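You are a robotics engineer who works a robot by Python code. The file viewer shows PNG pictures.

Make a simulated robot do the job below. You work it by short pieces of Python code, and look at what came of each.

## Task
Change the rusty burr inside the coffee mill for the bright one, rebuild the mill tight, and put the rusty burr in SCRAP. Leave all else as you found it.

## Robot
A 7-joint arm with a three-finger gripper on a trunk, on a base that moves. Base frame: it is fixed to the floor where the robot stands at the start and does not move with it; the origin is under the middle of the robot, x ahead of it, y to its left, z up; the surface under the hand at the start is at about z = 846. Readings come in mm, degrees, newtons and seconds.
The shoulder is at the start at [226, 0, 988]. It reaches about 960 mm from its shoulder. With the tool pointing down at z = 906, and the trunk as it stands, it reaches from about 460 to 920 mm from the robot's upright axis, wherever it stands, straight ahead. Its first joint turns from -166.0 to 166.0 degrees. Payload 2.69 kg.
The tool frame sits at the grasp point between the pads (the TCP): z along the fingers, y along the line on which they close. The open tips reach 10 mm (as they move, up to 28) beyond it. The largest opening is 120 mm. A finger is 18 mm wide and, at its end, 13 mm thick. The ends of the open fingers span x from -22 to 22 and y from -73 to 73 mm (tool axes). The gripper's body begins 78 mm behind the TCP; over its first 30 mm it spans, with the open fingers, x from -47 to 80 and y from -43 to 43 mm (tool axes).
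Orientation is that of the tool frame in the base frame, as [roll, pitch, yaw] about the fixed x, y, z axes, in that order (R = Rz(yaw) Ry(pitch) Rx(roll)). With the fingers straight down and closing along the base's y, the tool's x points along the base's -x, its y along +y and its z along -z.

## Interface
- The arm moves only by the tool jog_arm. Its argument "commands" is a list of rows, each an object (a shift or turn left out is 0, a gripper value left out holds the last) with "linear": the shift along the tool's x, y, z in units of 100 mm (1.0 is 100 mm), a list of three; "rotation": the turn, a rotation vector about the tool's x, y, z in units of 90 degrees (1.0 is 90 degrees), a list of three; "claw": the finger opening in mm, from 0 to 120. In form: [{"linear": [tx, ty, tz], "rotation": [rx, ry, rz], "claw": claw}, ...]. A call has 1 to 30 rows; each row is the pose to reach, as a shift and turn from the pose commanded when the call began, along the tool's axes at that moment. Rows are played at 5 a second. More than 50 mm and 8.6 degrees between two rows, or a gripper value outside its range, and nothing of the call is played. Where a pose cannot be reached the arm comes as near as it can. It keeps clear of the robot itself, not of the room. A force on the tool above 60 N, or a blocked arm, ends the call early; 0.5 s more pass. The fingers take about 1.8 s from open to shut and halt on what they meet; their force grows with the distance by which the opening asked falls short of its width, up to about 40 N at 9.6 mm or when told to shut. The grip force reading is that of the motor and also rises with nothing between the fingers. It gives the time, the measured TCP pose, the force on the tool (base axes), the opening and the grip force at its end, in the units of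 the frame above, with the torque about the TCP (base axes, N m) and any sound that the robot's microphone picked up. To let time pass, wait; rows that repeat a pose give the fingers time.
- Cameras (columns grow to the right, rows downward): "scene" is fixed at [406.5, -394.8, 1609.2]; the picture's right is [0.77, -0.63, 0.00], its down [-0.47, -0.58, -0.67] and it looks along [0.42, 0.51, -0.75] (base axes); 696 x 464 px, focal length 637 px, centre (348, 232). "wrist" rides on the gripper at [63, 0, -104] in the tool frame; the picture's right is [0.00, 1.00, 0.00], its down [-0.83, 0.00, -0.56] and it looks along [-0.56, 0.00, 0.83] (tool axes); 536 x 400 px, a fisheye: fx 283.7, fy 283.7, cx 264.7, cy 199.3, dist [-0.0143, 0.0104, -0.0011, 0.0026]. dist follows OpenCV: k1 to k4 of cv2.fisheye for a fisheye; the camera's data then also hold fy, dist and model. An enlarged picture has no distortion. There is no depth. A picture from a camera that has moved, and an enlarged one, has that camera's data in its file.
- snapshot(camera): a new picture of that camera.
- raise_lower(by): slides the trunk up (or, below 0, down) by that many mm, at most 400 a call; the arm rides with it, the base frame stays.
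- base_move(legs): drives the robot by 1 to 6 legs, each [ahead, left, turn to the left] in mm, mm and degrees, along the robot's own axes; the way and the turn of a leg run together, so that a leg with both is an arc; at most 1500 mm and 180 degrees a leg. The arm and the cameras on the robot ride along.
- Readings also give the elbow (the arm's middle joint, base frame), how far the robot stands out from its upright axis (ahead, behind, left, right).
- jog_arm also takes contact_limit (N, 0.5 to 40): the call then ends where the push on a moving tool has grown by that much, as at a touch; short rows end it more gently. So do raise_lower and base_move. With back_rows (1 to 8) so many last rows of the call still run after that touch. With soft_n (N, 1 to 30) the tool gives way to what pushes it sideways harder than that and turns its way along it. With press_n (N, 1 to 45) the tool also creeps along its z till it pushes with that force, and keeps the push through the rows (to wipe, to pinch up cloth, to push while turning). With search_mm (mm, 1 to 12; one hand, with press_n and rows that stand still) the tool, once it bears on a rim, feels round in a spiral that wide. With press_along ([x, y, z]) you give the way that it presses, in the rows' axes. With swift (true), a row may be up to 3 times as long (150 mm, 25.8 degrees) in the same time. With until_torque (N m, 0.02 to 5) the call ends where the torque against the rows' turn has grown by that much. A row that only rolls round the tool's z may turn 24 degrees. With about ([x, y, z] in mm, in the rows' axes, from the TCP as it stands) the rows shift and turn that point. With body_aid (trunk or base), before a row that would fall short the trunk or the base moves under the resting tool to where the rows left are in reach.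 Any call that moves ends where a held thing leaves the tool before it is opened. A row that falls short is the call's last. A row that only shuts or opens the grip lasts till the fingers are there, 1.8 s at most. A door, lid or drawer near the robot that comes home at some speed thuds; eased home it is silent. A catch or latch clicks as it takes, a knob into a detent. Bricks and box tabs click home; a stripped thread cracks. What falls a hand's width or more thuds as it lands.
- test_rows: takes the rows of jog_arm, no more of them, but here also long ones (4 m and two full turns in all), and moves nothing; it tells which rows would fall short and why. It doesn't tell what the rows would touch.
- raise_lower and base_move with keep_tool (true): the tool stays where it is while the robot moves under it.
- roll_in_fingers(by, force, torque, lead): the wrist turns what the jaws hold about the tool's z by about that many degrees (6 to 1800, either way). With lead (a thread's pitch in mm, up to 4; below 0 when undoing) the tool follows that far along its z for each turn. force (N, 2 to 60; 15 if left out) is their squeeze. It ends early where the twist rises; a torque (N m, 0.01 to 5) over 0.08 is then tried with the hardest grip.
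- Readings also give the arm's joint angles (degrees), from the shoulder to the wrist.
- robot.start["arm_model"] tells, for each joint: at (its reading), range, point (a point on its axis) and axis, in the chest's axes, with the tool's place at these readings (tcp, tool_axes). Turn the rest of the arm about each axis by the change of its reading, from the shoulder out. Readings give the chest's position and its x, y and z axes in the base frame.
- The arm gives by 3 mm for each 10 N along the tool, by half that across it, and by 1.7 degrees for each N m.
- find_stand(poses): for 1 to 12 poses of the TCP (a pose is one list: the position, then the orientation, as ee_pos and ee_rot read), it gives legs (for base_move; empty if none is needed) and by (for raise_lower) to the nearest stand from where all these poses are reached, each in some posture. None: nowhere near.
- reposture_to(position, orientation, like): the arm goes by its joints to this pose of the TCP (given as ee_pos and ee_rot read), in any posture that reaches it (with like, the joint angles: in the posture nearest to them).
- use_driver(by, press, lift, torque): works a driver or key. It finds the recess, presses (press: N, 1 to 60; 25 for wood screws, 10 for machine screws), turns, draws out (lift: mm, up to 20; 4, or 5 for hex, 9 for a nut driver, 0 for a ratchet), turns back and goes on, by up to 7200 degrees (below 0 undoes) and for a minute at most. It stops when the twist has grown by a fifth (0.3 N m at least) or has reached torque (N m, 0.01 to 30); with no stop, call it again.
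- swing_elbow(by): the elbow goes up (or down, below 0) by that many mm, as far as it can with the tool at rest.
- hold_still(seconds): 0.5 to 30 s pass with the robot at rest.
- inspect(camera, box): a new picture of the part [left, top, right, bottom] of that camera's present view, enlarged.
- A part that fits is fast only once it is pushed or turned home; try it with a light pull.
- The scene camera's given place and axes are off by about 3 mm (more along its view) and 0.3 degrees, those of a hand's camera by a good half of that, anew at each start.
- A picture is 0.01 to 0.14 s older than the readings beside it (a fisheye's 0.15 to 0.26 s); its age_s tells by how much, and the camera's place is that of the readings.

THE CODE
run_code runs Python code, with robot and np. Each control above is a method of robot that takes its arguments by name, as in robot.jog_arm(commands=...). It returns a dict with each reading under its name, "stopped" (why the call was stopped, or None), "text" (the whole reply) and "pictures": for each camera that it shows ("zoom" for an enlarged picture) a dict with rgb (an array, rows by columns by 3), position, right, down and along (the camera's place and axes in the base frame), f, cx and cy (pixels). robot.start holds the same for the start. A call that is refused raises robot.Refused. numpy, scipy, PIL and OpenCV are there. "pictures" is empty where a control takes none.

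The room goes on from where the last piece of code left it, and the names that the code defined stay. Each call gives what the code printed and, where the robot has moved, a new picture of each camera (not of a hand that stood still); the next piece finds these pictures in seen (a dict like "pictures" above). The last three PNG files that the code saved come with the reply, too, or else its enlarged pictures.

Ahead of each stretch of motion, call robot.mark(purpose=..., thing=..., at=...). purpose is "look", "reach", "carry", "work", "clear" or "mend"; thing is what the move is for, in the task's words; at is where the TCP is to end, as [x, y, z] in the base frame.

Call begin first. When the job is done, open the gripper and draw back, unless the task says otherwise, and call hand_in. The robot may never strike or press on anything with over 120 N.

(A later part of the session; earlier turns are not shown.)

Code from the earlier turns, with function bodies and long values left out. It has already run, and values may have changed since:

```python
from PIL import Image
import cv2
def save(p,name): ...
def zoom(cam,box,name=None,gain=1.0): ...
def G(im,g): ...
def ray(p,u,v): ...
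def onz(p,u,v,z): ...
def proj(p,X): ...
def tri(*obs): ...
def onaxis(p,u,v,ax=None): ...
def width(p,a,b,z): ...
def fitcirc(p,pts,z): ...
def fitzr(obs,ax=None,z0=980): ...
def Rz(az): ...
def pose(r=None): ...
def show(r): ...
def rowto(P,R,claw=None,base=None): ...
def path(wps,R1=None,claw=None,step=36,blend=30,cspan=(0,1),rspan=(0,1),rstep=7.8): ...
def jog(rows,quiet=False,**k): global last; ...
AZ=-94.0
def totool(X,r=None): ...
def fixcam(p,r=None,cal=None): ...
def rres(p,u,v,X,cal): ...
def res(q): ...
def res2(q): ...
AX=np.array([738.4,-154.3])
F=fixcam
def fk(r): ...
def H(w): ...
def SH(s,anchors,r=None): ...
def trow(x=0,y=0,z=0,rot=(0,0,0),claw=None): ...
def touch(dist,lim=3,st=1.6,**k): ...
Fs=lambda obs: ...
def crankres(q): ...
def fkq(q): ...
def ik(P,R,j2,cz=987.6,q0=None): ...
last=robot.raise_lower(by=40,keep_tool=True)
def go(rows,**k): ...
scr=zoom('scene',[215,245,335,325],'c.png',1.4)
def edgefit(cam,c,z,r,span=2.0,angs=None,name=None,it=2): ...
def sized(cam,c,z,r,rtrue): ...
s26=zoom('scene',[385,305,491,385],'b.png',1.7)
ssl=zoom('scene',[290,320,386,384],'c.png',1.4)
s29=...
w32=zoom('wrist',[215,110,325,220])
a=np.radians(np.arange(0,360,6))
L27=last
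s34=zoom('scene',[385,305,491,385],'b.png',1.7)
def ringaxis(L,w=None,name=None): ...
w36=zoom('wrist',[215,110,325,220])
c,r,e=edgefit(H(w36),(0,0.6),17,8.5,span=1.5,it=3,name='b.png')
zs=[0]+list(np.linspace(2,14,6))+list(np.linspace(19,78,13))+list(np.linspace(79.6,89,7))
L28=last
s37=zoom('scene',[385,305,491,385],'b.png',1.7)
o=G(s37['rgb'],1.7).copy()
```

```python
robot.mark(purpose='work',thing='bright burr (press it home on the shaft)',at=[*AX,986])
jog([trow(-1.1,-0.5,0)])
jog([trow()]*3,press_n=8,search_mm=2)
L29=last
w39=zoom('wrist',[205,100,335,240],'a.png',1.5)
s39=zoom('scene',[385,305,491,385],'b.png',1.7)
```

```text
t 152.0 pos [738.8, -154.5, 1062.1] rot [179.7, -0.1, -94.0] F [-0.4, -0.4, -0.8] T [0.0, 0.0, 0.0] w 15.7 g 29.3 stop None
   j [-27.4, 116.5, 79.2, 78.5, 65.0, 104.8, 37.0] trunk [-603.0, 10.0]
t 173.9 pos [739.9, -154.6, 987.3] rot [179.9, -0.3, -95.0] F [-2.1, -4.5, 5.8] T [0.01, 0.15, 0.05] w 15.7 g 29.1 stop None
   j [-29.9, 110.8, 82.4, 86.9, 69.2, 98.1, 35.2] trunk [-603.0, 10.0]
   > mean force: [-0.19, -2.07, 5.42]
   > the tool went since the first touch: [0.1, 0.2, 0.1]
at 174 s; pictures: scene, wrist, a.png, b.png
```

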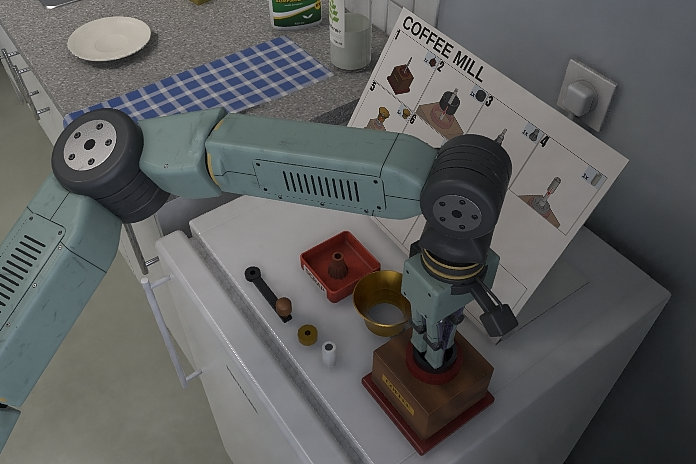

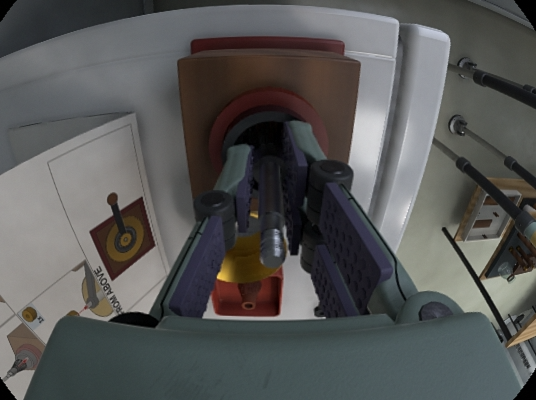

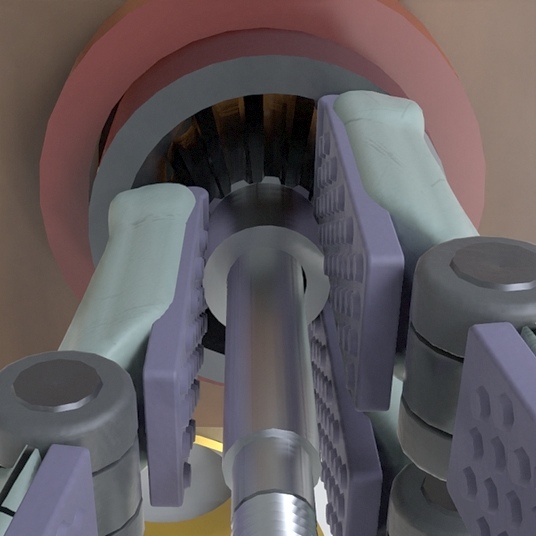

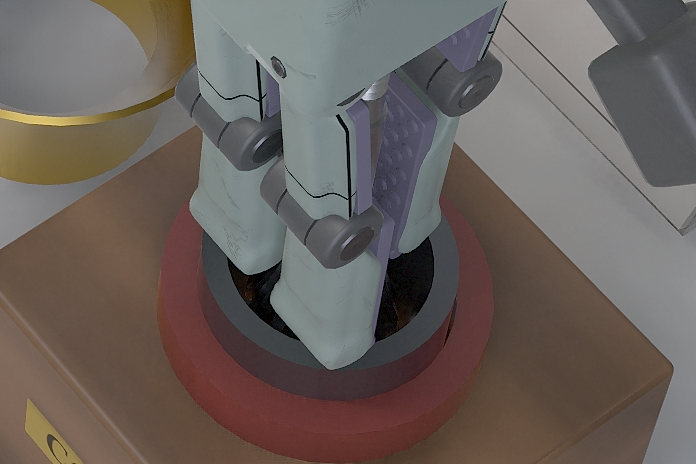

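```python
cS=edgefit(F(ssl),onz(F(ssl),282,196,889.5)[:2],889.5,9,span=1); print('sleeve',cS); SL=cS[0]
robot.mark(purpose='clear',thing='bright burr',at=[*AX,1075])
jog([trow(0,0,-1.2,claw=32),trow(0,0,-1.5,claw=32)])
robot.mark(purpose='reach',thing='sleeve',at=[*SL,895])
p,R=pose()
go(path([[p[0],p[1],1090],[*SL,1090],[*SL,895.5]],Rz(AZ),blend=[24,60],step=28))
L30=last
w40=zoom('wrist',[215,110,325,240])
c,r,e=edgefit(H(w40),(0,0),5,9,span=3,it=3,name='a.png'); print('sleeve',c,r,e,sized(H(w40),c,5,r,9))
s40=zoom('scene',[385,305,491,385],'b.png',1.7)
```

```text
sleeve (array([667.1 , -39.56]), np.float64(9.004881327527523), 0.9555555555555556)
t 174.5 pos [740.7, -153.6, 986.9] rot [-179.8, -0.1, -93.6] F [1.0, -0.7, 6.6] T [0.0, -0.04, 0.01] w 31.2 g 0.0 stop None
   j [-29.8, 110.9, 82.6, 86.7, 69.3, 98.0, 33.9] trunk [-603.0, 10.0]
t 178.2 pos [667.0, -38.6, 892.4] rot [179.9, 0.3, -94.2] F [0.6, 0.5, -0.4] T [-0.05, 0.0, 0.01] w 31.5 g 0.1 stop None
   j [-53.0, 102.5, 82.7, 113.3, 75.7, 91.9, 33.0] trunk [-603.0, 10.0]
sleeve [ 1.64 -0.7 ] 8.971407933505914 0.9555555555555556 [ 1.44 -0.69  5.35]
at 178 s; pictures: scene, wrist, a.png, b.png
```

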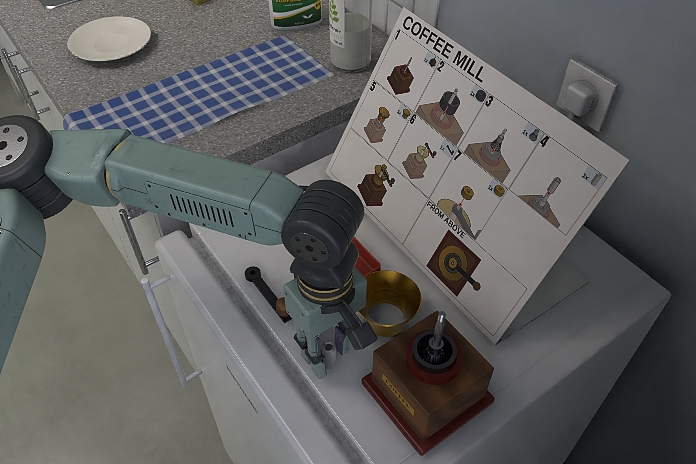

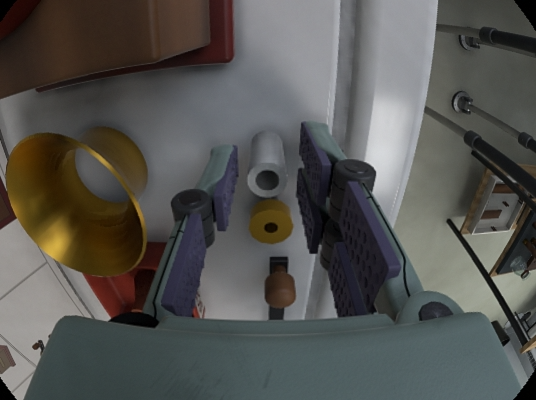

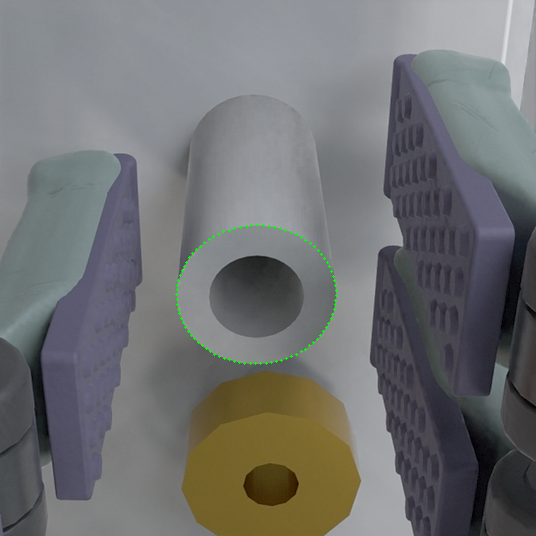

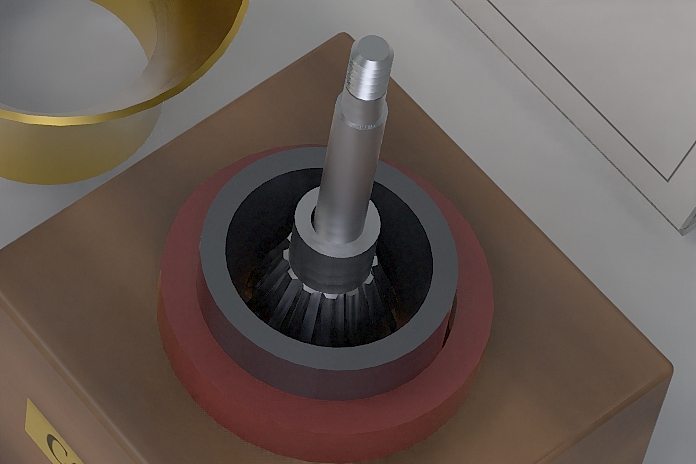

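```python
RG=edgefit(F(s40),AX+[-1,0],958,26,span=1); print('ring',RG, 'burr top',onaxis(F(s40),338,222),'shaft',onaxis(F(s40),372,48),onaxis(F(s26),372,48))
jog([trow(1.5,-1.2,0.3,claw=25),trow(1.5,-1.2,0.3,claw=25),trow(1.5,-1.2,0.3,claw=9)])
assert 14<last['width']<19
robot.mark(purpose='carry',thing='sleeve (onto the shaft)',at=[*AX,1014])
p,R=pose()
go(path([[p[0],p[1],1090],[*AX,1108],[*AX,1083]],Rz(AZ),blend=[60,22],step=28))
L31=last
w41=zoom('wrist',[230,75,310,155],'a.png',1.5)
w42=zoom('wrist',[215,110,325,240])
c,r,e=edgefit(H(w42),(0,0.5),5,9,span=2,it=3,name='b.png'); print('sleeve',c,r,e,sized(H(w42),c,5,r,9))
s41=zoom('scene',[395,285,491,365],'c.png',1.7)
```

```text
ring (array([ 736.97, -154.31]), np.float64(26.02036169053583), 0.9444444444444444) burr top [ 738.27 -154.12  969.18] shaft [ 738.28 -154.14 1030.51] [ 738.28 -154.14 1030.51]
t 179.5 pos [668.1, -39.2, 893.4] rot [179.9, 0.3, -94.2] F [0.4, -0.1, -0.2] T [0.03, -0.01, -0.01] w 16.4 g 23.1 stop None
   j [-52.8, 102.5, 82.8, 113.0, 75.7, 91.9, 33.0] trunk [-603.0, 10.0]
   > mean force: [0.16, -0.23, -0.13]
t 182.7 pos [741.0, -155.7, 1084.5] rot [179.8, 0.1, -94.2] F [0.4, 0.4, -0.4] T [0.0, -0.02, -0.01] w 16.4 g 23.4 stop None
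   j [-26.1, 117.7, 78.2, 75.4, 64.9, 107.2, 38.2] trunk [-603.0, 10.0]
sleeve [-0.65  0.62] 9.07806386267278 0.9111111111111111 [-0.08  0.59  4.06]
at 183 s; pictures: scene, wrist, a.png, b.png, c.png
```

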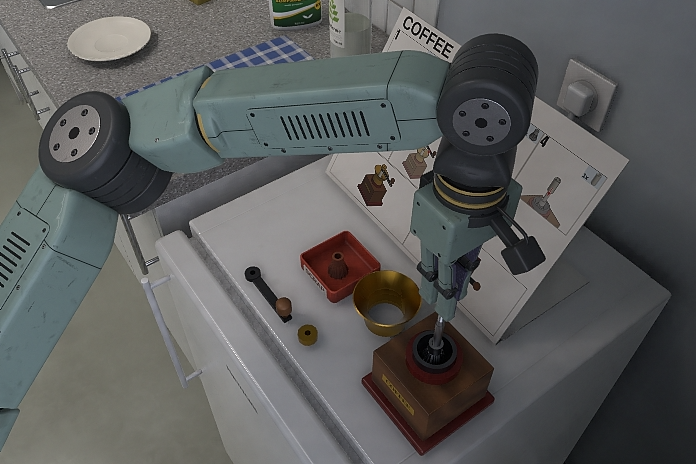

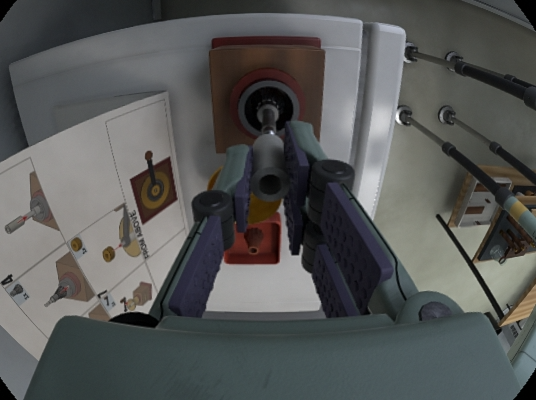

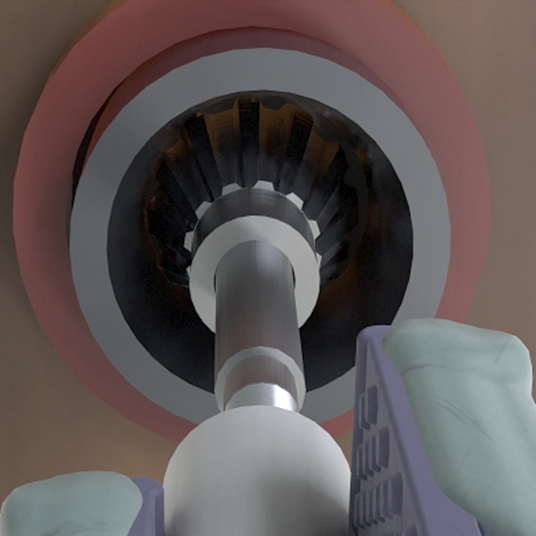

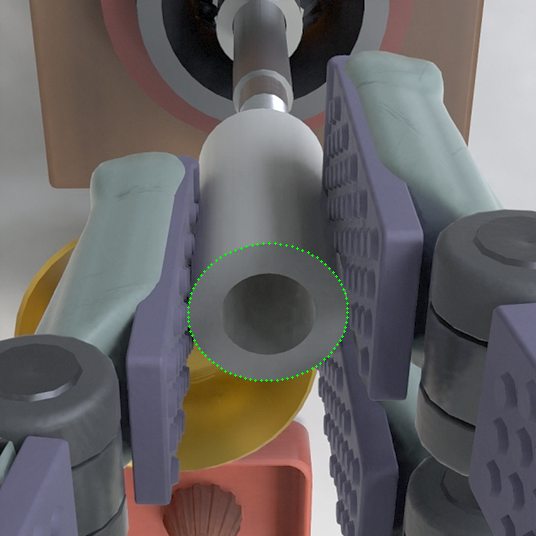

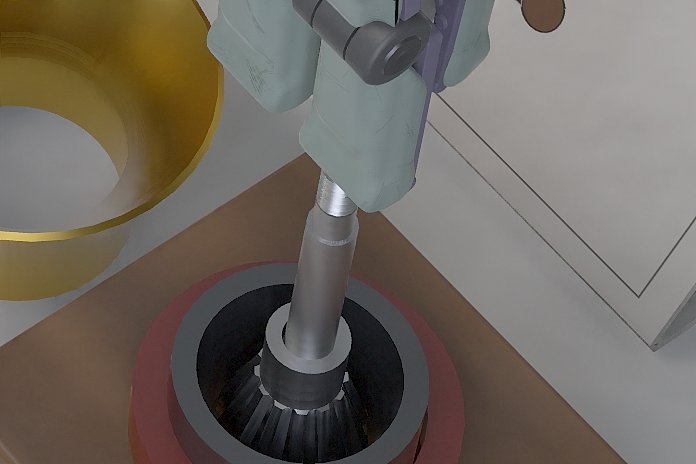

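```python
def align(L,w,name=None):
    z=L['ee_pos'][2]-958
    c,r,e=edgefit(H(w),(-1,1.5),z,26,span=2.4,it=3,angs=np.arange(-105,106,3)); X=sized(H(w),c,z,r,26.0)
    print('ring',c,round(r,2),round(e,2),X,'axis',X-[0.2,1.35,0],'down',pose(L)[1].inv().apply([0,0,-100.]))
    return X
X=align(L31,w41)
zsh=X[2]-(1009.5-958)
print('shoulder',fitcirc(H(w41),[(214.5,390),(306,392),(260,346),(228,359),(293,359)],zsh))
print('thread',fitcirc(H(w41),[(225,411),(260,383),(297,410),(238,390),(284,391)],X[2]-(1018.5-958)))
for z in (44,45): print('sleeve bottom',z,edgefit(H(w41),(0,0.3),z,9,span=1.2,angs=np.arange(-75,76,3),name='a.png'))
print(onaxis(F(s40),366,85),onaxis(F(s40),361,108))
```

```text
ring [-0.53  2.33] 25.66 1.0 [ -1.41   2.4  129.6 ] axis [ -1.61   1.05 129.6 ] down [  0.17  -0.35 100.  ]
shoulder (array([-2.06,  1.52]), np.float64(5.1164463391105), np.float64(0.0059077683426592325))
thread (array([-1.83,  1.4 ]), np.float64(3.9557747444986253), np.float64(0.03602326068448409))
sleeve bottom 44 (array([0.12, 0.58]), np.float64(9.01110102758502), 0.9803921568627451)
sleeve bottom 45 (array([-0.32,  0.61]), np.float64(9.079205698954588), 0.9803921568627451)
[ 738.41 -154.32 1018.19] [ 738.36 -154.24 1010.29]
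at 183 s; pictures: a.png
```

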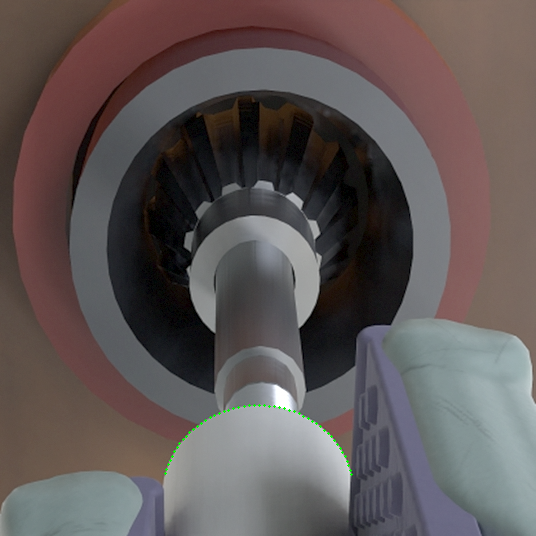

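```python
robot.mark(purpose='carry',thing='sleeve (onto the shaft)',at=[*AX,1014])
jog([trow(-1.8,0.8,z) for z in (2,6,10,13,16,19,21)],contact_limit=6)
L32=last
w43=zoom('wrist',[230,75,310,155],'a.png',1.5)
X=align(L32,w43)
print('sleeve bottom',edgefit(H(w43),(0,0.5),44,9,span=1.0,angs=np.arange(-75,76,3)))
```

```text
t 184.3 pos [739.2, -152.8, 1061.8] rot [180.0, 0.0, -94.3] F [-0.6, -2.0, 4.6] T [-0.08, 0.0, 0.01] w 16.4 g 23.2 stop None
   j [-27.7, 116.0, 78.6, 78.9, 65.7, 105.0, 37.2] trunk [-603.0, 10.0]
ring [2.27 1.38] 25.73 0.97 [  1.61   1.42 105.98] axis [  1.41   0.07 105.98] down [  0.  -0. 100.]
sleeve bottom (array([0.13, 0.58]), np.float64(9.004098266410592), 1.0)
at 184 s; pictures: scene, wrist, a.png
```

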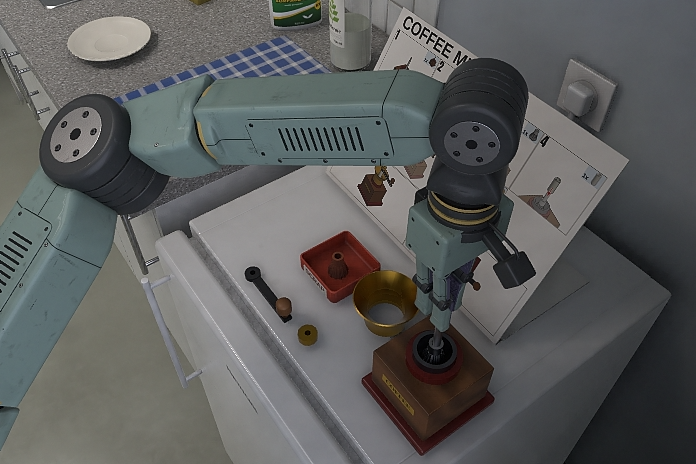

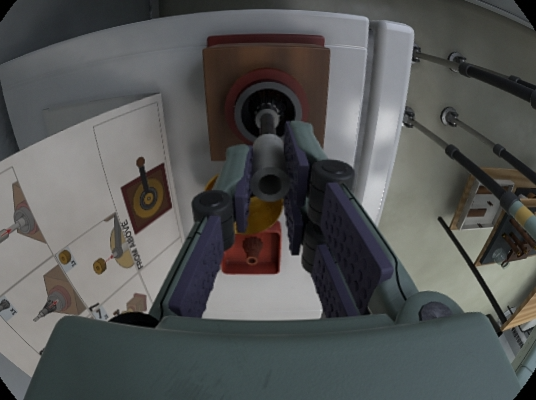

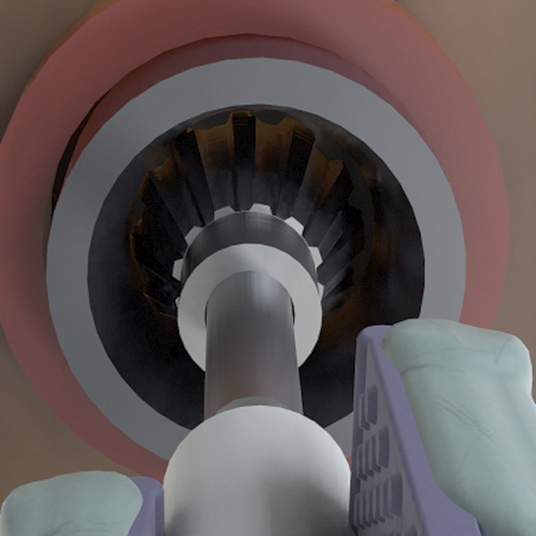

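```python
zs=[-0.5]+list(np.linspace(1.5,12,6))+list(np.linspace(16,44,7))+list(np.linspace(45.5,54,6))
jog([trow(1.0,-0.4,z) for z in zs],contact_limit=5)
L33=last
w44=zoom('wrist',[205,100,335,240],'a.png',1.5)
s44=zoom('scene',[385,305,491,385],'b.png',1.7)
```

```text
t 185.7 pos [739.1, -152.9, 1061.9] rot [179.8, 0.1, -94.2] F [-0.1, 0.0, 0.2] T [0.01, -0.02, 0.01] w 16.4 g 23.6 stop stopped in row 4: the force on the tool changed by as much as was asked; the commanded pose now lies on the row's line, as far along as the tool got
   j [-27.6, 116.0, 78.6, 78.9, 65.7, 105.1, 37.1] trunk [-603.0, 10.0]
   > stopped in row 4: the force on the tool changed by as much as was asked; the commanded pose now lies on the row's line, as far along as the tool got
at 186 s; pictures: scene, wrist, a.png, b.png
```

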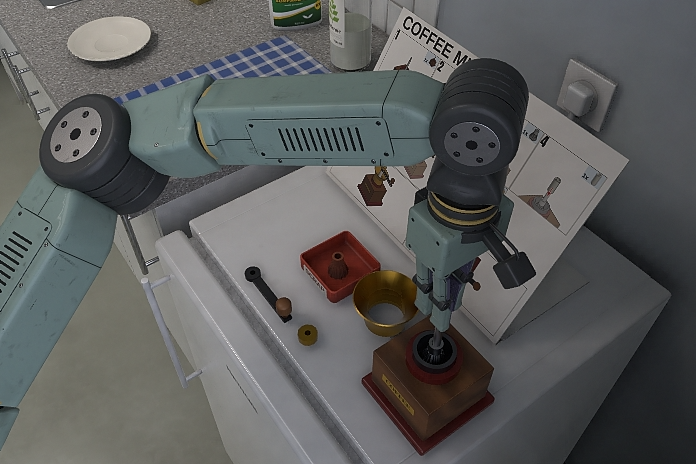

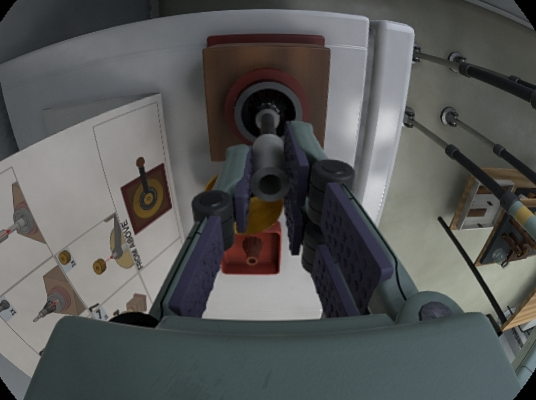

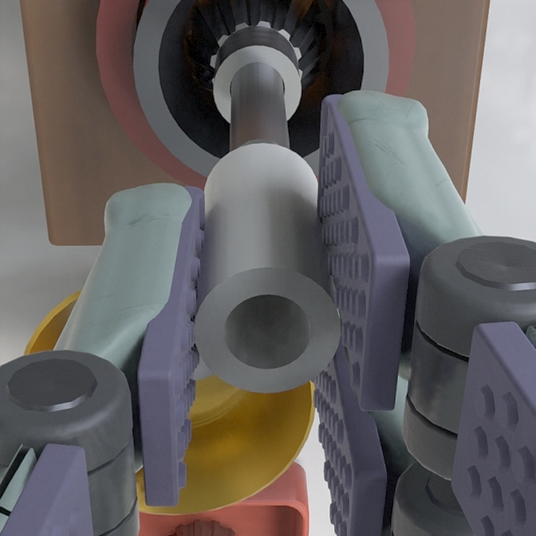

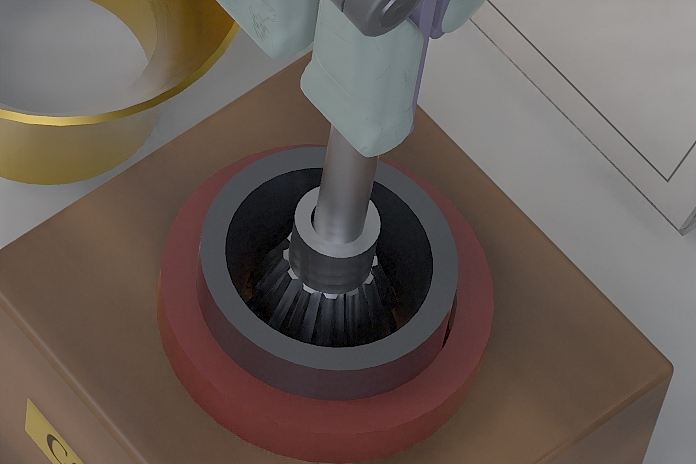

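```python
w45=zoom('wrist',[230,75,310,155],'a.png',1.5)
X=align(L33,w45)
for w,zr in ((w43,106),(w45,X[2])):
    print('burr top',edgefit(H(w),(1.2,0.3),zr-11.3,8.5,span=1.5,angs=np.arange(-115,116,4)))
print('sleeve bottom',edgefit(H(w45),(0,0.5),44,9,span=1.0,angs=np.arange(-75,76,3)))
```

```text
ring [2.1  1.49] 25.83 0.97 [  1.68   1.52 105.28] axis [  1.48   0.17 105.28] down [  0.17  -0.35 100.  ]
burr top (array([1.  , 0.49]), np.float64(8.565747521090492), 0.9310344827586207)
burr top (array([1.09, 0.59]), np.float64(8.559419017279492), 0.9310344827586207)
sleeve bottom (array([0.13, 0.58]), np.float64(9.009171217819208), 1.0)
at 186 s; pictures: a.png
```

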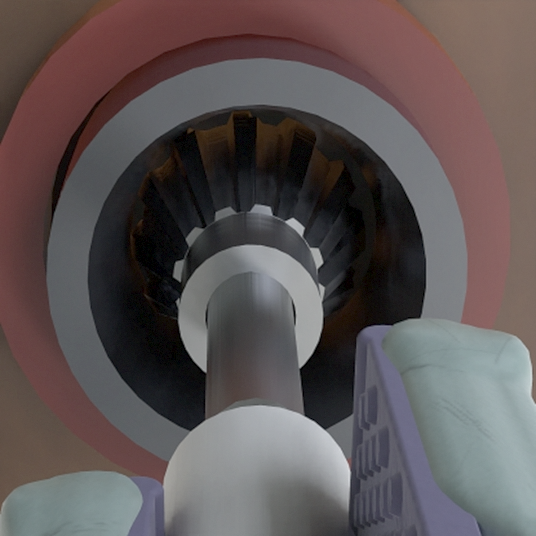

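```python
robot.mark(purpose='work',thing='sleeve (press it home on the shaft)',at=[*AX,1014])
jog([trow()]*2,press_n=7,search_mm=2)
L34=last
w46=zoom('wrist',[205,100,335,240],'a.png',1.5)
s46=zoom('scene',[385,305,491,385],'b.png',1.7)
```

```text
t 189.3 pos [739.9, -153.2, 1053.3] rot [179.5, -0.4, -94.2] F [0.4, 0.1, 0.3] T [-0.03, 0.03, -0.02] w 16.4 g 22.9 stop stopped in row 2: it sank and bears again, or is held from two sides; the commanded pose is now the measured one
   j [-27.8, 115.2, 78.9, 79.3, 65.9, 104.4, 37.0] trunk [-603.0, 10.0]
   > mean force: [-0.1, -0.22, 5.3]
   > the tool went since the first touch: [1.3, -0.5, -8.0]
   > stopped in row 2: it sank and bears again, or is held from two sides; the commanded pose is now the measured one
at 189 s; pictures: scene, wrist, a.png, b.png
```

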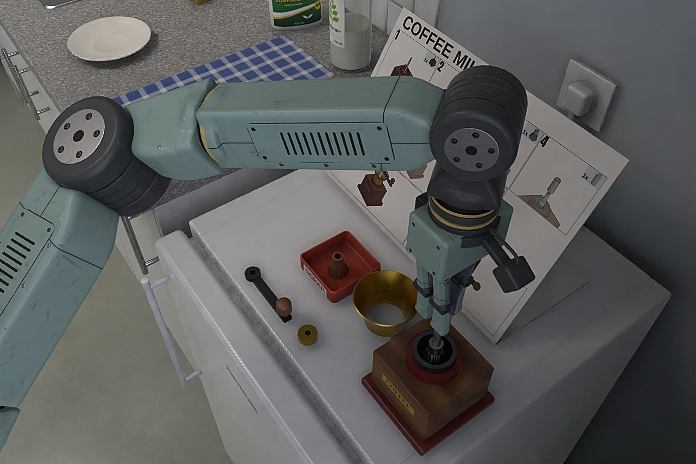

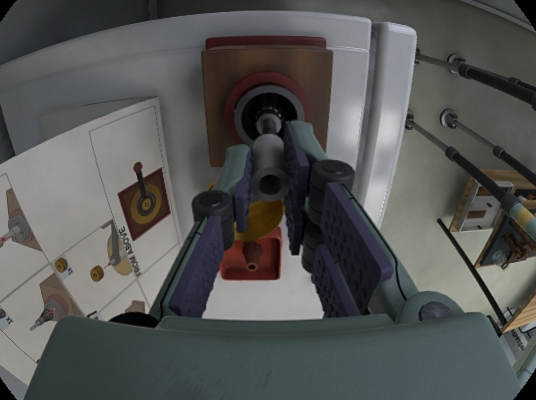

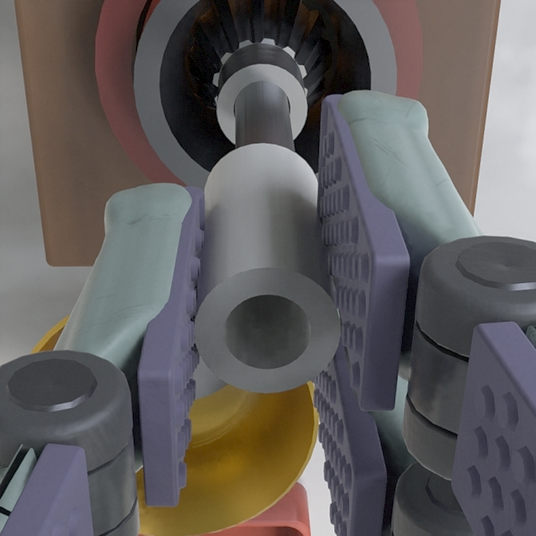

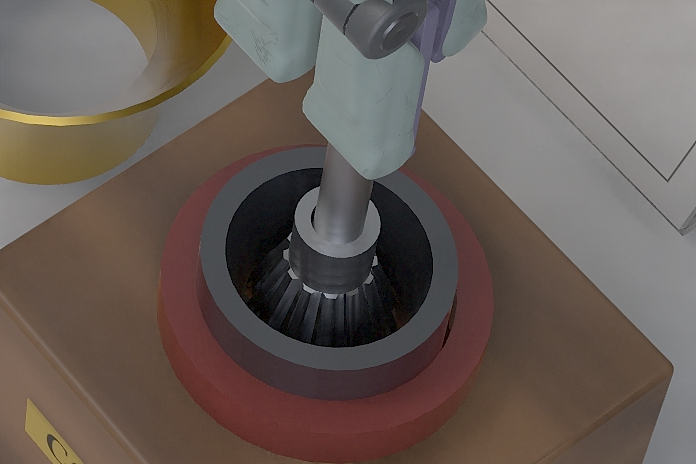

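```python
w47=zoom('wrist',[230,75,310,155]); X=align(L34,w47)
jog([trow()]*2,press_n=7,search_mm=2)
L35=last
w48=zoom('wrist',[205,100,335,240],'a.png',1.5)
s48=zoom('scene',[385,305,491,385],'b.png',1.7)
```

```text
ring [1.15 2.18] 25.73 0.96 [ 0.48  2.24 97.39] axis [ 0.28  0.89 97.39] down [-0.7  -0.87 99.99]
t 195.6 pos [739.1, -155.1, 1012.8] rot [-179.9, -0.6, -94.2] F [0.0, 0.3, 0.5] T [0.0, 0.03, -0.01] w 16.4 g 23.3 stop stopped in row 2: it sank and bears again, or is held from two sides; the commanded pose is now the measured one
   j [-29.6, 112.3, 80.4, 84.8, 68.0, 100.2, 35.0] trunk [-603.0, 10.0]
   > mean force: [0.37, -0.18, 2.86]
   > the tool went since the first touch: [-1.1, -1.1, -40.8]
   > stopped in row 2: it sank and bears again, or is held from two sides; the commanded pose is now the measured one
at 196 s; pictures: scene, wrist, a.png, b.png
```

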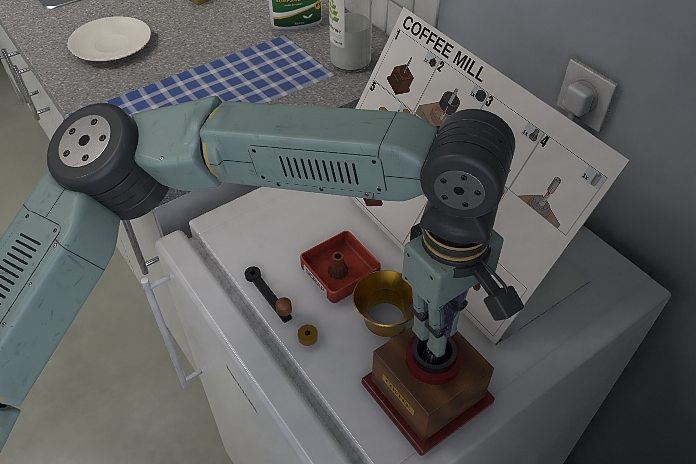

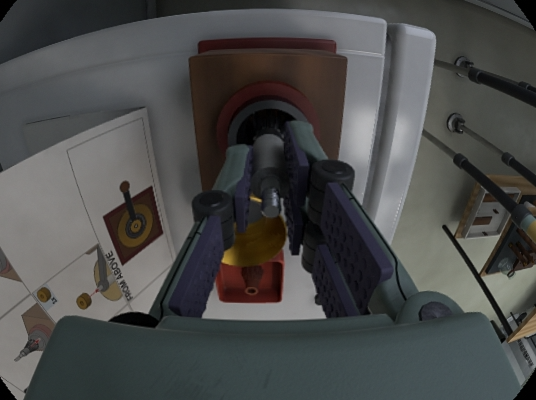

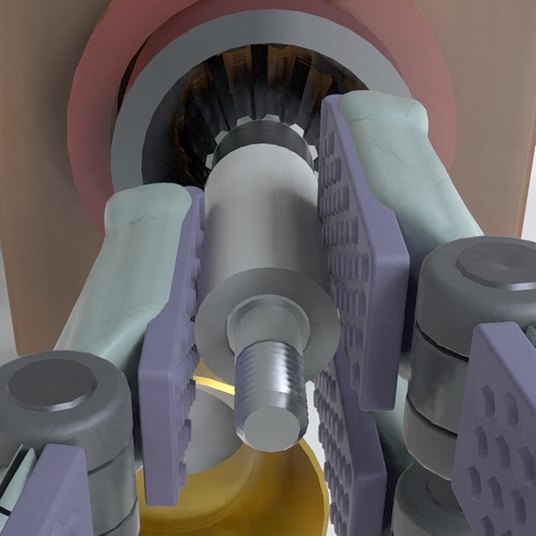

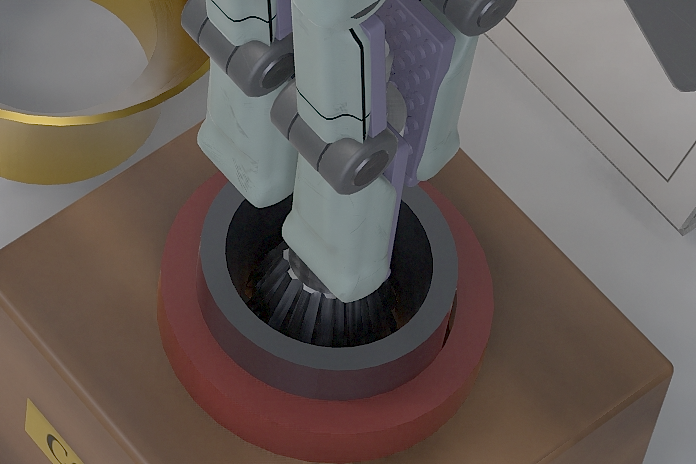

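```python
cH=edgefit(F(s29),(773.3,-32),900.5,47.1,span=2.5,it=3); print('hopper',cH); HP=cH[0]
robot.mark(purpose='clear',thing='sleeve',at=[*AX,1075])
jog([trow(claw=32)])
robot.mark(purpose='reach',thing='hopper',at=[*HP,908])
p,R=pose()
go(path([[p[0],p[1],1085],[*HP,1080],[*HP,925]],Rz(AZ),claw=108,blend=[24,60],step=28))
L36=last
w49=zoom('wrist',[140,60,400,280])
c,r,e=edgefit(H(w49),(0,0),24.5,47.1,span=3,it=3,name='a.png'); print('rim',c,r,e,sized(H(w49),c,24.5,r,47.1))
s49=zoom('scene',[385,305,491,385],'b.png',1.7)
```

```text
hopper (array([773.67, -32.87]), np.float64(45.893746555421416), 0.6301369863013698)
t 196.4 pos [739.0, -154.3, 1011.2] rot [-179.9, -0.6, -94.2] F [-0.2, -0.5, 0.2] T [0.0, 0.0, 0.0] w 31.6 g 0.0 stop None
   j [-29.6, 112.2, 80.5, 84.9, 68.1, 100.1, 34.9] trunk [-603.0, 10.0]
   > mean force: [0.52, -0.29, 0.0]
t 199.6 pos [773.8, -33.8, 927.1] rot [180.0, -0.2, -94.2] F [-0.2, -0.6, -1.2] T [-0.04, 0.01, -0.02] w 107.8 g 0.0 stop None
   j [-42.3, 103.8, 84.1, 88.5, 76.2, 95.9, 46.4] trunk [-603.0, 10.0]
rim [ 2.39 -0.5 ] 45.92942244838219 0.8 [ 0.79 -0.44 27.79]
at 200 s; pictures: scene, wrist, a.png, b.png
```

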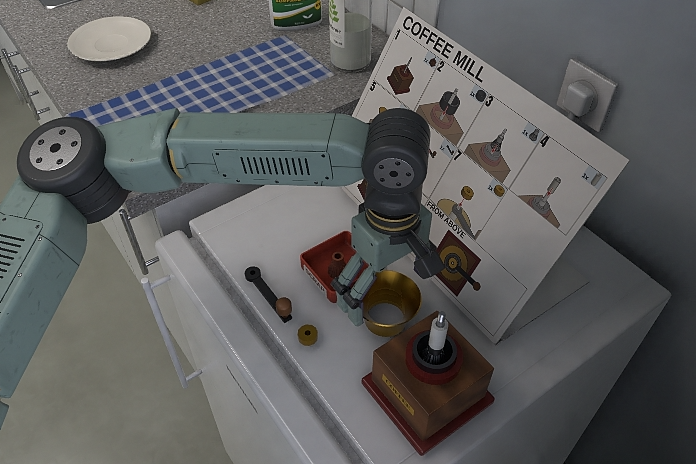

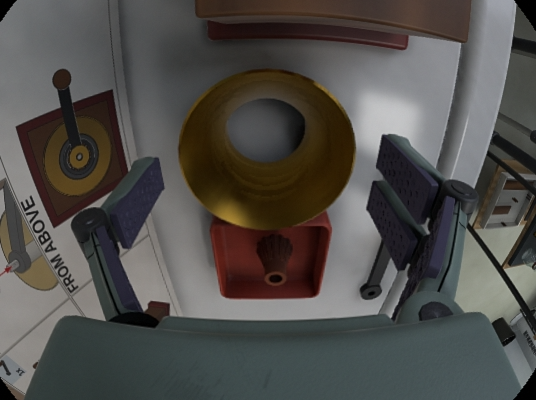

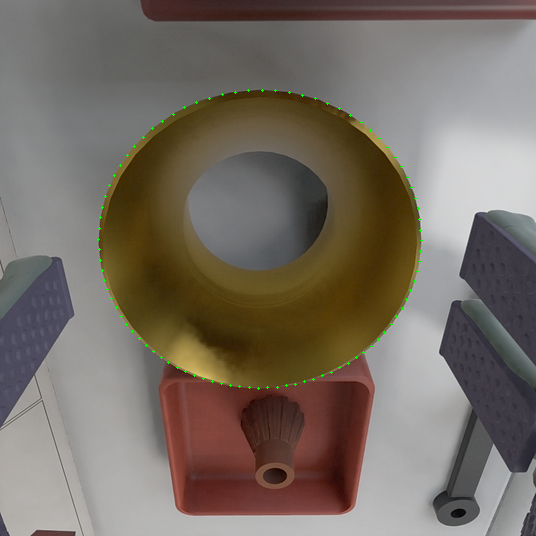

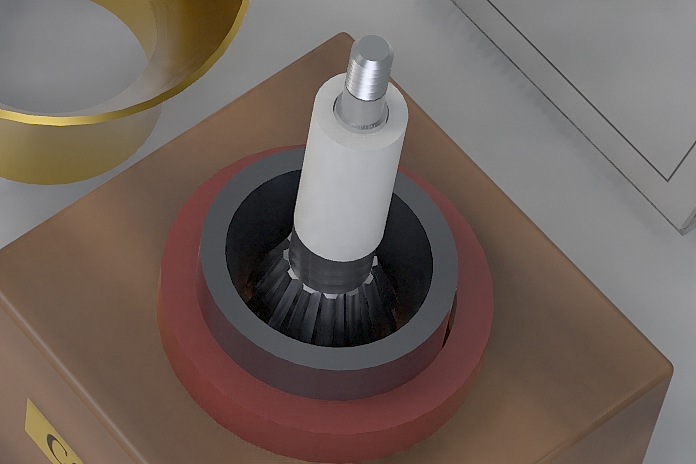

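```python
jog([trow(0.7*u,-0.45*u,20.5*u,claw=104) for u in (0.25,0.6,0.9,1,1)]+[trow(0.7,-0.45,20.5,claw=86)])
assert 90<last['width']<96
TG=np.array([737.2,-154.3])
robot.mark(purpose='carry',thing='hopper (back onto the mill)',at=[*TG,1004])
p,R=pose()
go(path([[p[0],p[1],1122],[*TG,1122],[*TG,1024]],Rz(AZ),blend=[55,24],step=30))
L37=last
w50=zoom('wrist',[140,70,400,290])
c,r,e=edgefit(H(w50),(0,0),7,47.1,span=2,it=3,name='a.png'); print('rim',c,r,e,sized(H(w50),c,7,r,47.1))
w51=zoom('wrist',[210,85,330,205],'b.png',1.8)
s51=zoom('scene',[385,315,491,395],'c.png',1.8)
```

```text
t 201.6 pos [776.2, -33.3, 906.3] rot [180.0, -0.2, -94.2] F [-0.4, -0.6, 2.5] T [0.03, -0.06, -0.01] w 92.4 g 23.2 stop None
   j [-42.1, 102.3, 85.6, 89.0, 77.5, 94.4, 46.3] trunk [-603.0, 10.0]
   > mean force: [0.0, 0.14, 0.61]
t 205.2 pos [736.5, -155.5, 1025.0] rot [-180.0, 0.1, -93.7] F [0.4, 1.2, -0.1] T [-0.01, 0.03, -0.01] w 92.4 g 23.2 stop None
   j [-28.9, 113.2, 79.8, 83.8, 67.6, 101.8, 34.4] trunk [-603.0, 10.0]
rim [0.28 0.4 ] 47.252928391775214 0.8777777777777778 [0.49 0.39 6.64]
at 205 s; pictures: scene, wrist, a.png, b.png, c.png
```

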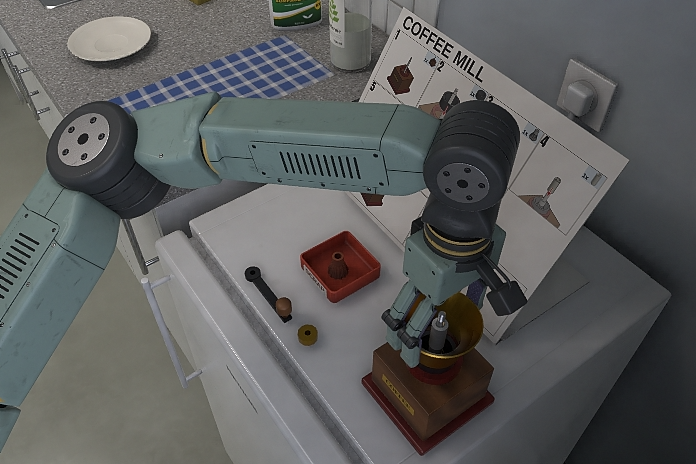

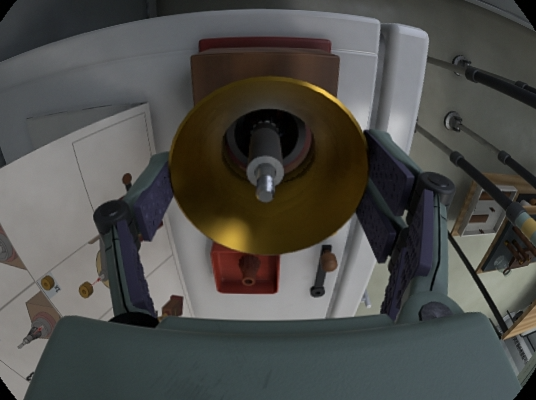

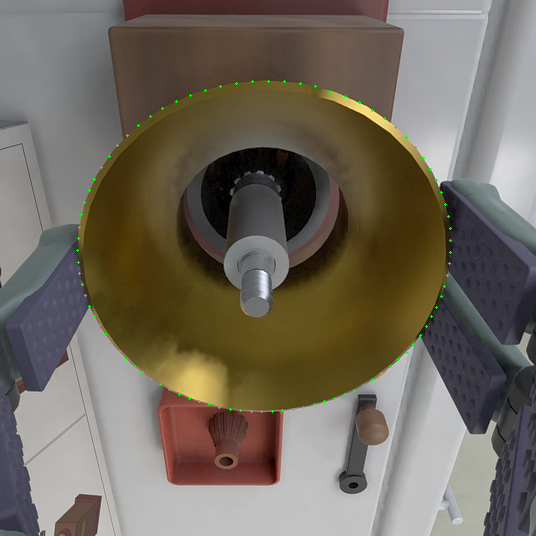

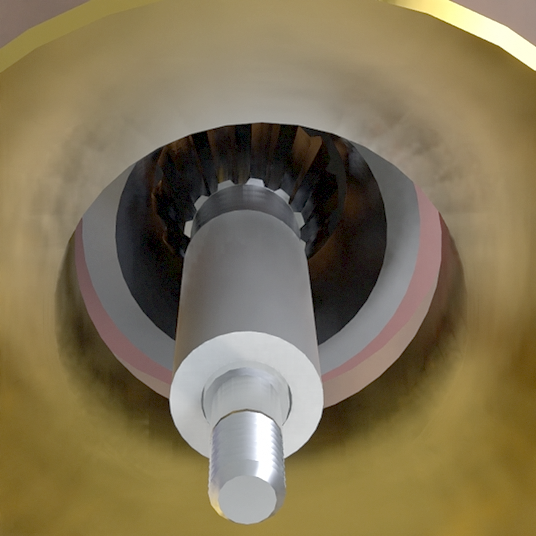

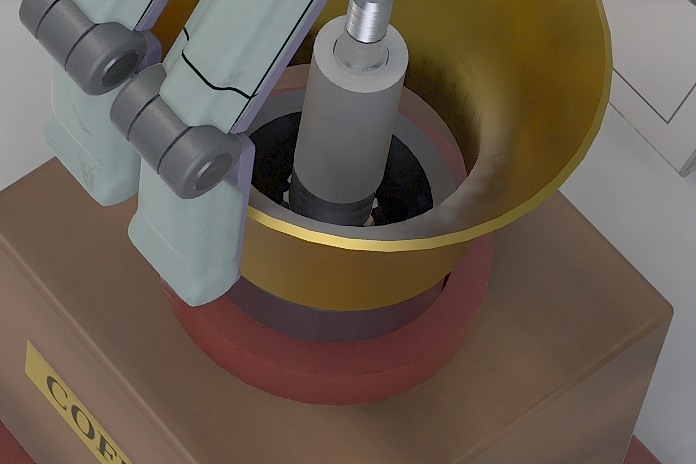

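```python
c,r,e=edgefit(H(w51),(-0.5,-1),14,9,span=2,it=3); S_=sized(H(w51),c,14,r,9); print('sleeve top',c,r,e,S_)
zr=S_[2]+(1009.7-958)
print('neck',edgefit(H(w51),(0.5,0.4),57.5,26.8,span=1.5,it=3,name='a.png'))
print('ring inner',zr,edgefit(H(w51),(-0.5,0),zr,20.9,span=2,it=3,angs=np.r_[55:150:3,-150:-55:3],name='b.png'))
print('ring outer',zr,edgefit(H(w51),(-0.5,0),zr,26,span=1.2,it=3,angs=np.r_[80:150:3,-150:-80:3]))
print('scene ring inner',edgefit(F(s49),TG,958,20.9,span=1))
```

```text
sleeve top [ 0.72 -1.54] 8.785125389534922 0.8888888888888888 [-0.86 -1.51 16.9 ]
neck (array([0.34, 0.48]), np.float64(26.54909355251303), 0.6333333333333333)
ring inner 68.60073703659187 (array([-0.85, -0.39]), np.float64(20.853708100632662), 0.96875)
ring outer 68.60073703659187 (array([-0.87, -0.38]), np.float64(25.872790800764225), 1.0)
scene ring inner (array([ 736.97, -154.31]), np.float64(20.950413047041813), 0.9111111111111111)
at 205 s; pictures: a.png, b.png
```

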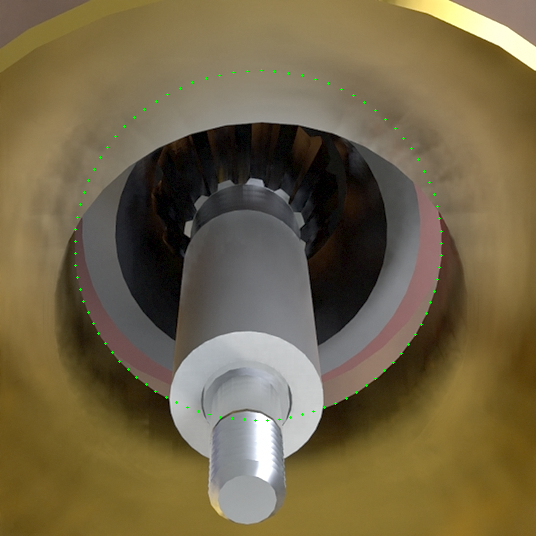

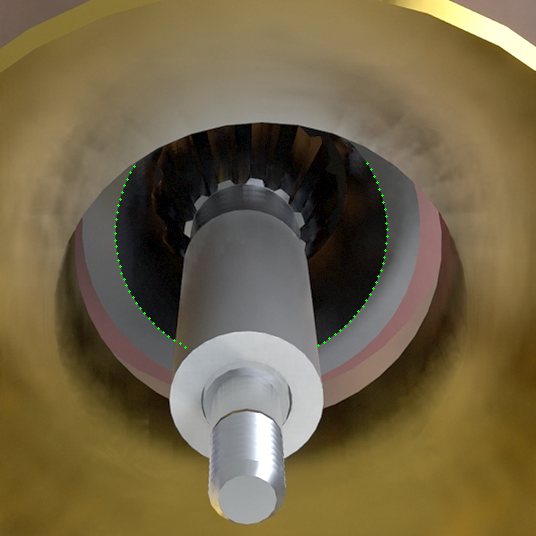

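```python
robot.mark(purpose='carry',thing='hopper (back onto the mill)',at=[*TG,1003])
jog([trow(-1.0,-0.8,z) for z in np.linspace(2,27,13)],contact_limit=4)
if last['ee_pos'][2]>1009:
    robot.mark(purpose='work',thing='hopper (press it home on the ring)',at=[*TG,1003])
    jog([trow()]*2,press_n=7,search_mm=2)
L38=last
w52=zoom('wrist',[140,70,400,290],'a.png',1.5)
s52=zoom('scene',[385,315,491,395],'b.png',1.8)
s52b=zoom('scene',[395,288,491,352])
print('scene rim',edgefit(F(s52b),TG,997.2,47.1,span=1.0,angs=np.arange(-150,20,4),name='c.png'))
```

```text
t 208.1 pos [738.9, -155.5, 1003.2] rot [-180.0, 0.0, -93.7] F [-0.4, 0.1, -0.1] T [-0.02, 0.0, 0.02] w 92.4 g 23.1 stop stopped in row 12: the force on the tool changed by as much as was asked; the commanded pose now lies on the row's line, as far along as the tool got
   j [-29.5, 111.6, 80.9, 85.9, 68.8, 100.0, 33.7] trunk [-603.0, 10.0]
   > stopped in row 12: the force on the tool changed by as much as was asked; the commanded pose now lies on the row's line, as far along as the tool got
scene rim (array([ 736.63, -154.8 ]), np.float64(47.30610247450949), 0.9565217391304348)
at 208 s; pictures: scene, wrist, a.png, b.png, c.png
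```

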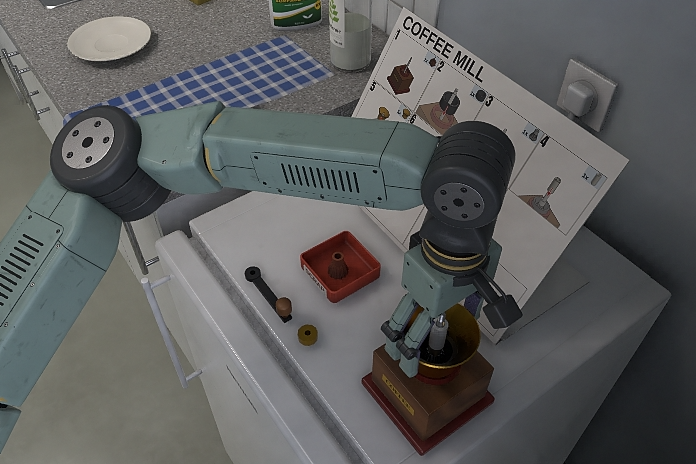

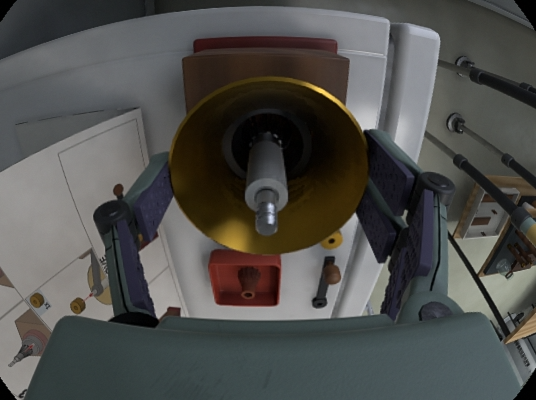

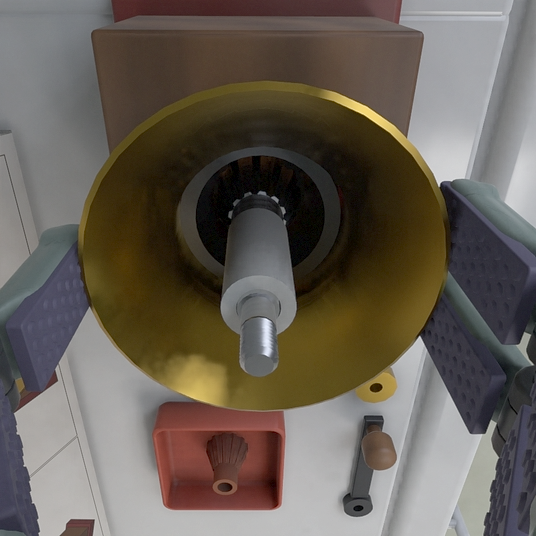

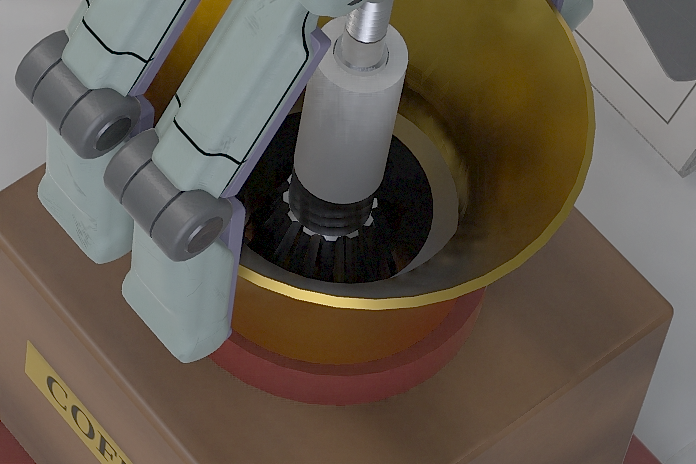

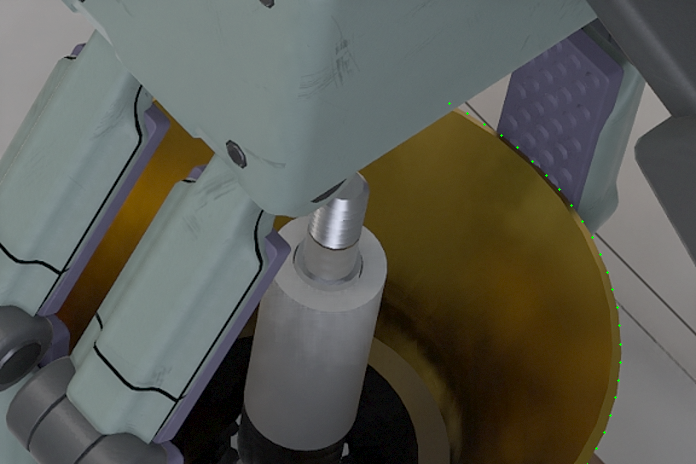

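```python
robot.mark(purpose='carry',thing='hopper (centre it on the mill)',at=[*AX,1003])
jog([trow(-0.3,-0.8,0),trow(-0.6,-1.6,0)])
w53=zoom('wrist',[220,160,320,260])
c,r,e=edgefit(H(w53),(0,0),-6,9,span=2,it=3); print('sleeve top',c,r,e,sized(H(w53),c,-6,r,9))
s53=zoom('scene',[385,315,491,395],'b.png',1.8)
w53b=zoom('wrist',[140,70,400,290],'a.png',1.5)
cC=edgefit(F(scr),onz(F(scr),218,160,857.5)[:2],857.5,12,span=1); print('hub',cC)
ends=[onz(F(scr),u,v,855) for u,v in ((221,209),(263,185),(402,442),(447,418))]; print(ends)
d=(ends[2]+ends[3])[:2]/2-cC[0]; azc=np.degrees(np.arctan2(d[1],d[0])); print(azc,np.linalg.norm(d))
```

```text
t 208.7 pos [738.9, -155.5, 1003.6] rot [-180.0, 0.1, -93.7] F [0.2, 0.2, -1.6] T [-0.03, -0.02, -0.01] w 92.4 g 23.2 stop None
   j [-29.5, 111.6, 80.9, 85.8, 68.8, 100.1, 33.7] trunk [-603.0, 10.0]
sleeve top [ 0.01 -1.14] 8.988210153404678 0.8888888888888888 [-0.08 -1.14 -5.87]
hub (array([669.75, 149.3 ]), np.float64(11.984881016725875), 0.9666666666666667)
[array([662.46, 137.21, 855.  ]), array([675.11, 136.83, 855.  ]), array([657.  ,  50.15, 855.  ]), array([669.55,  48.87, 855.  ])]
-93.71178668653835 100.00197542239769
at 209 s; pictures: scene, wrist, b.png, a.png
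```

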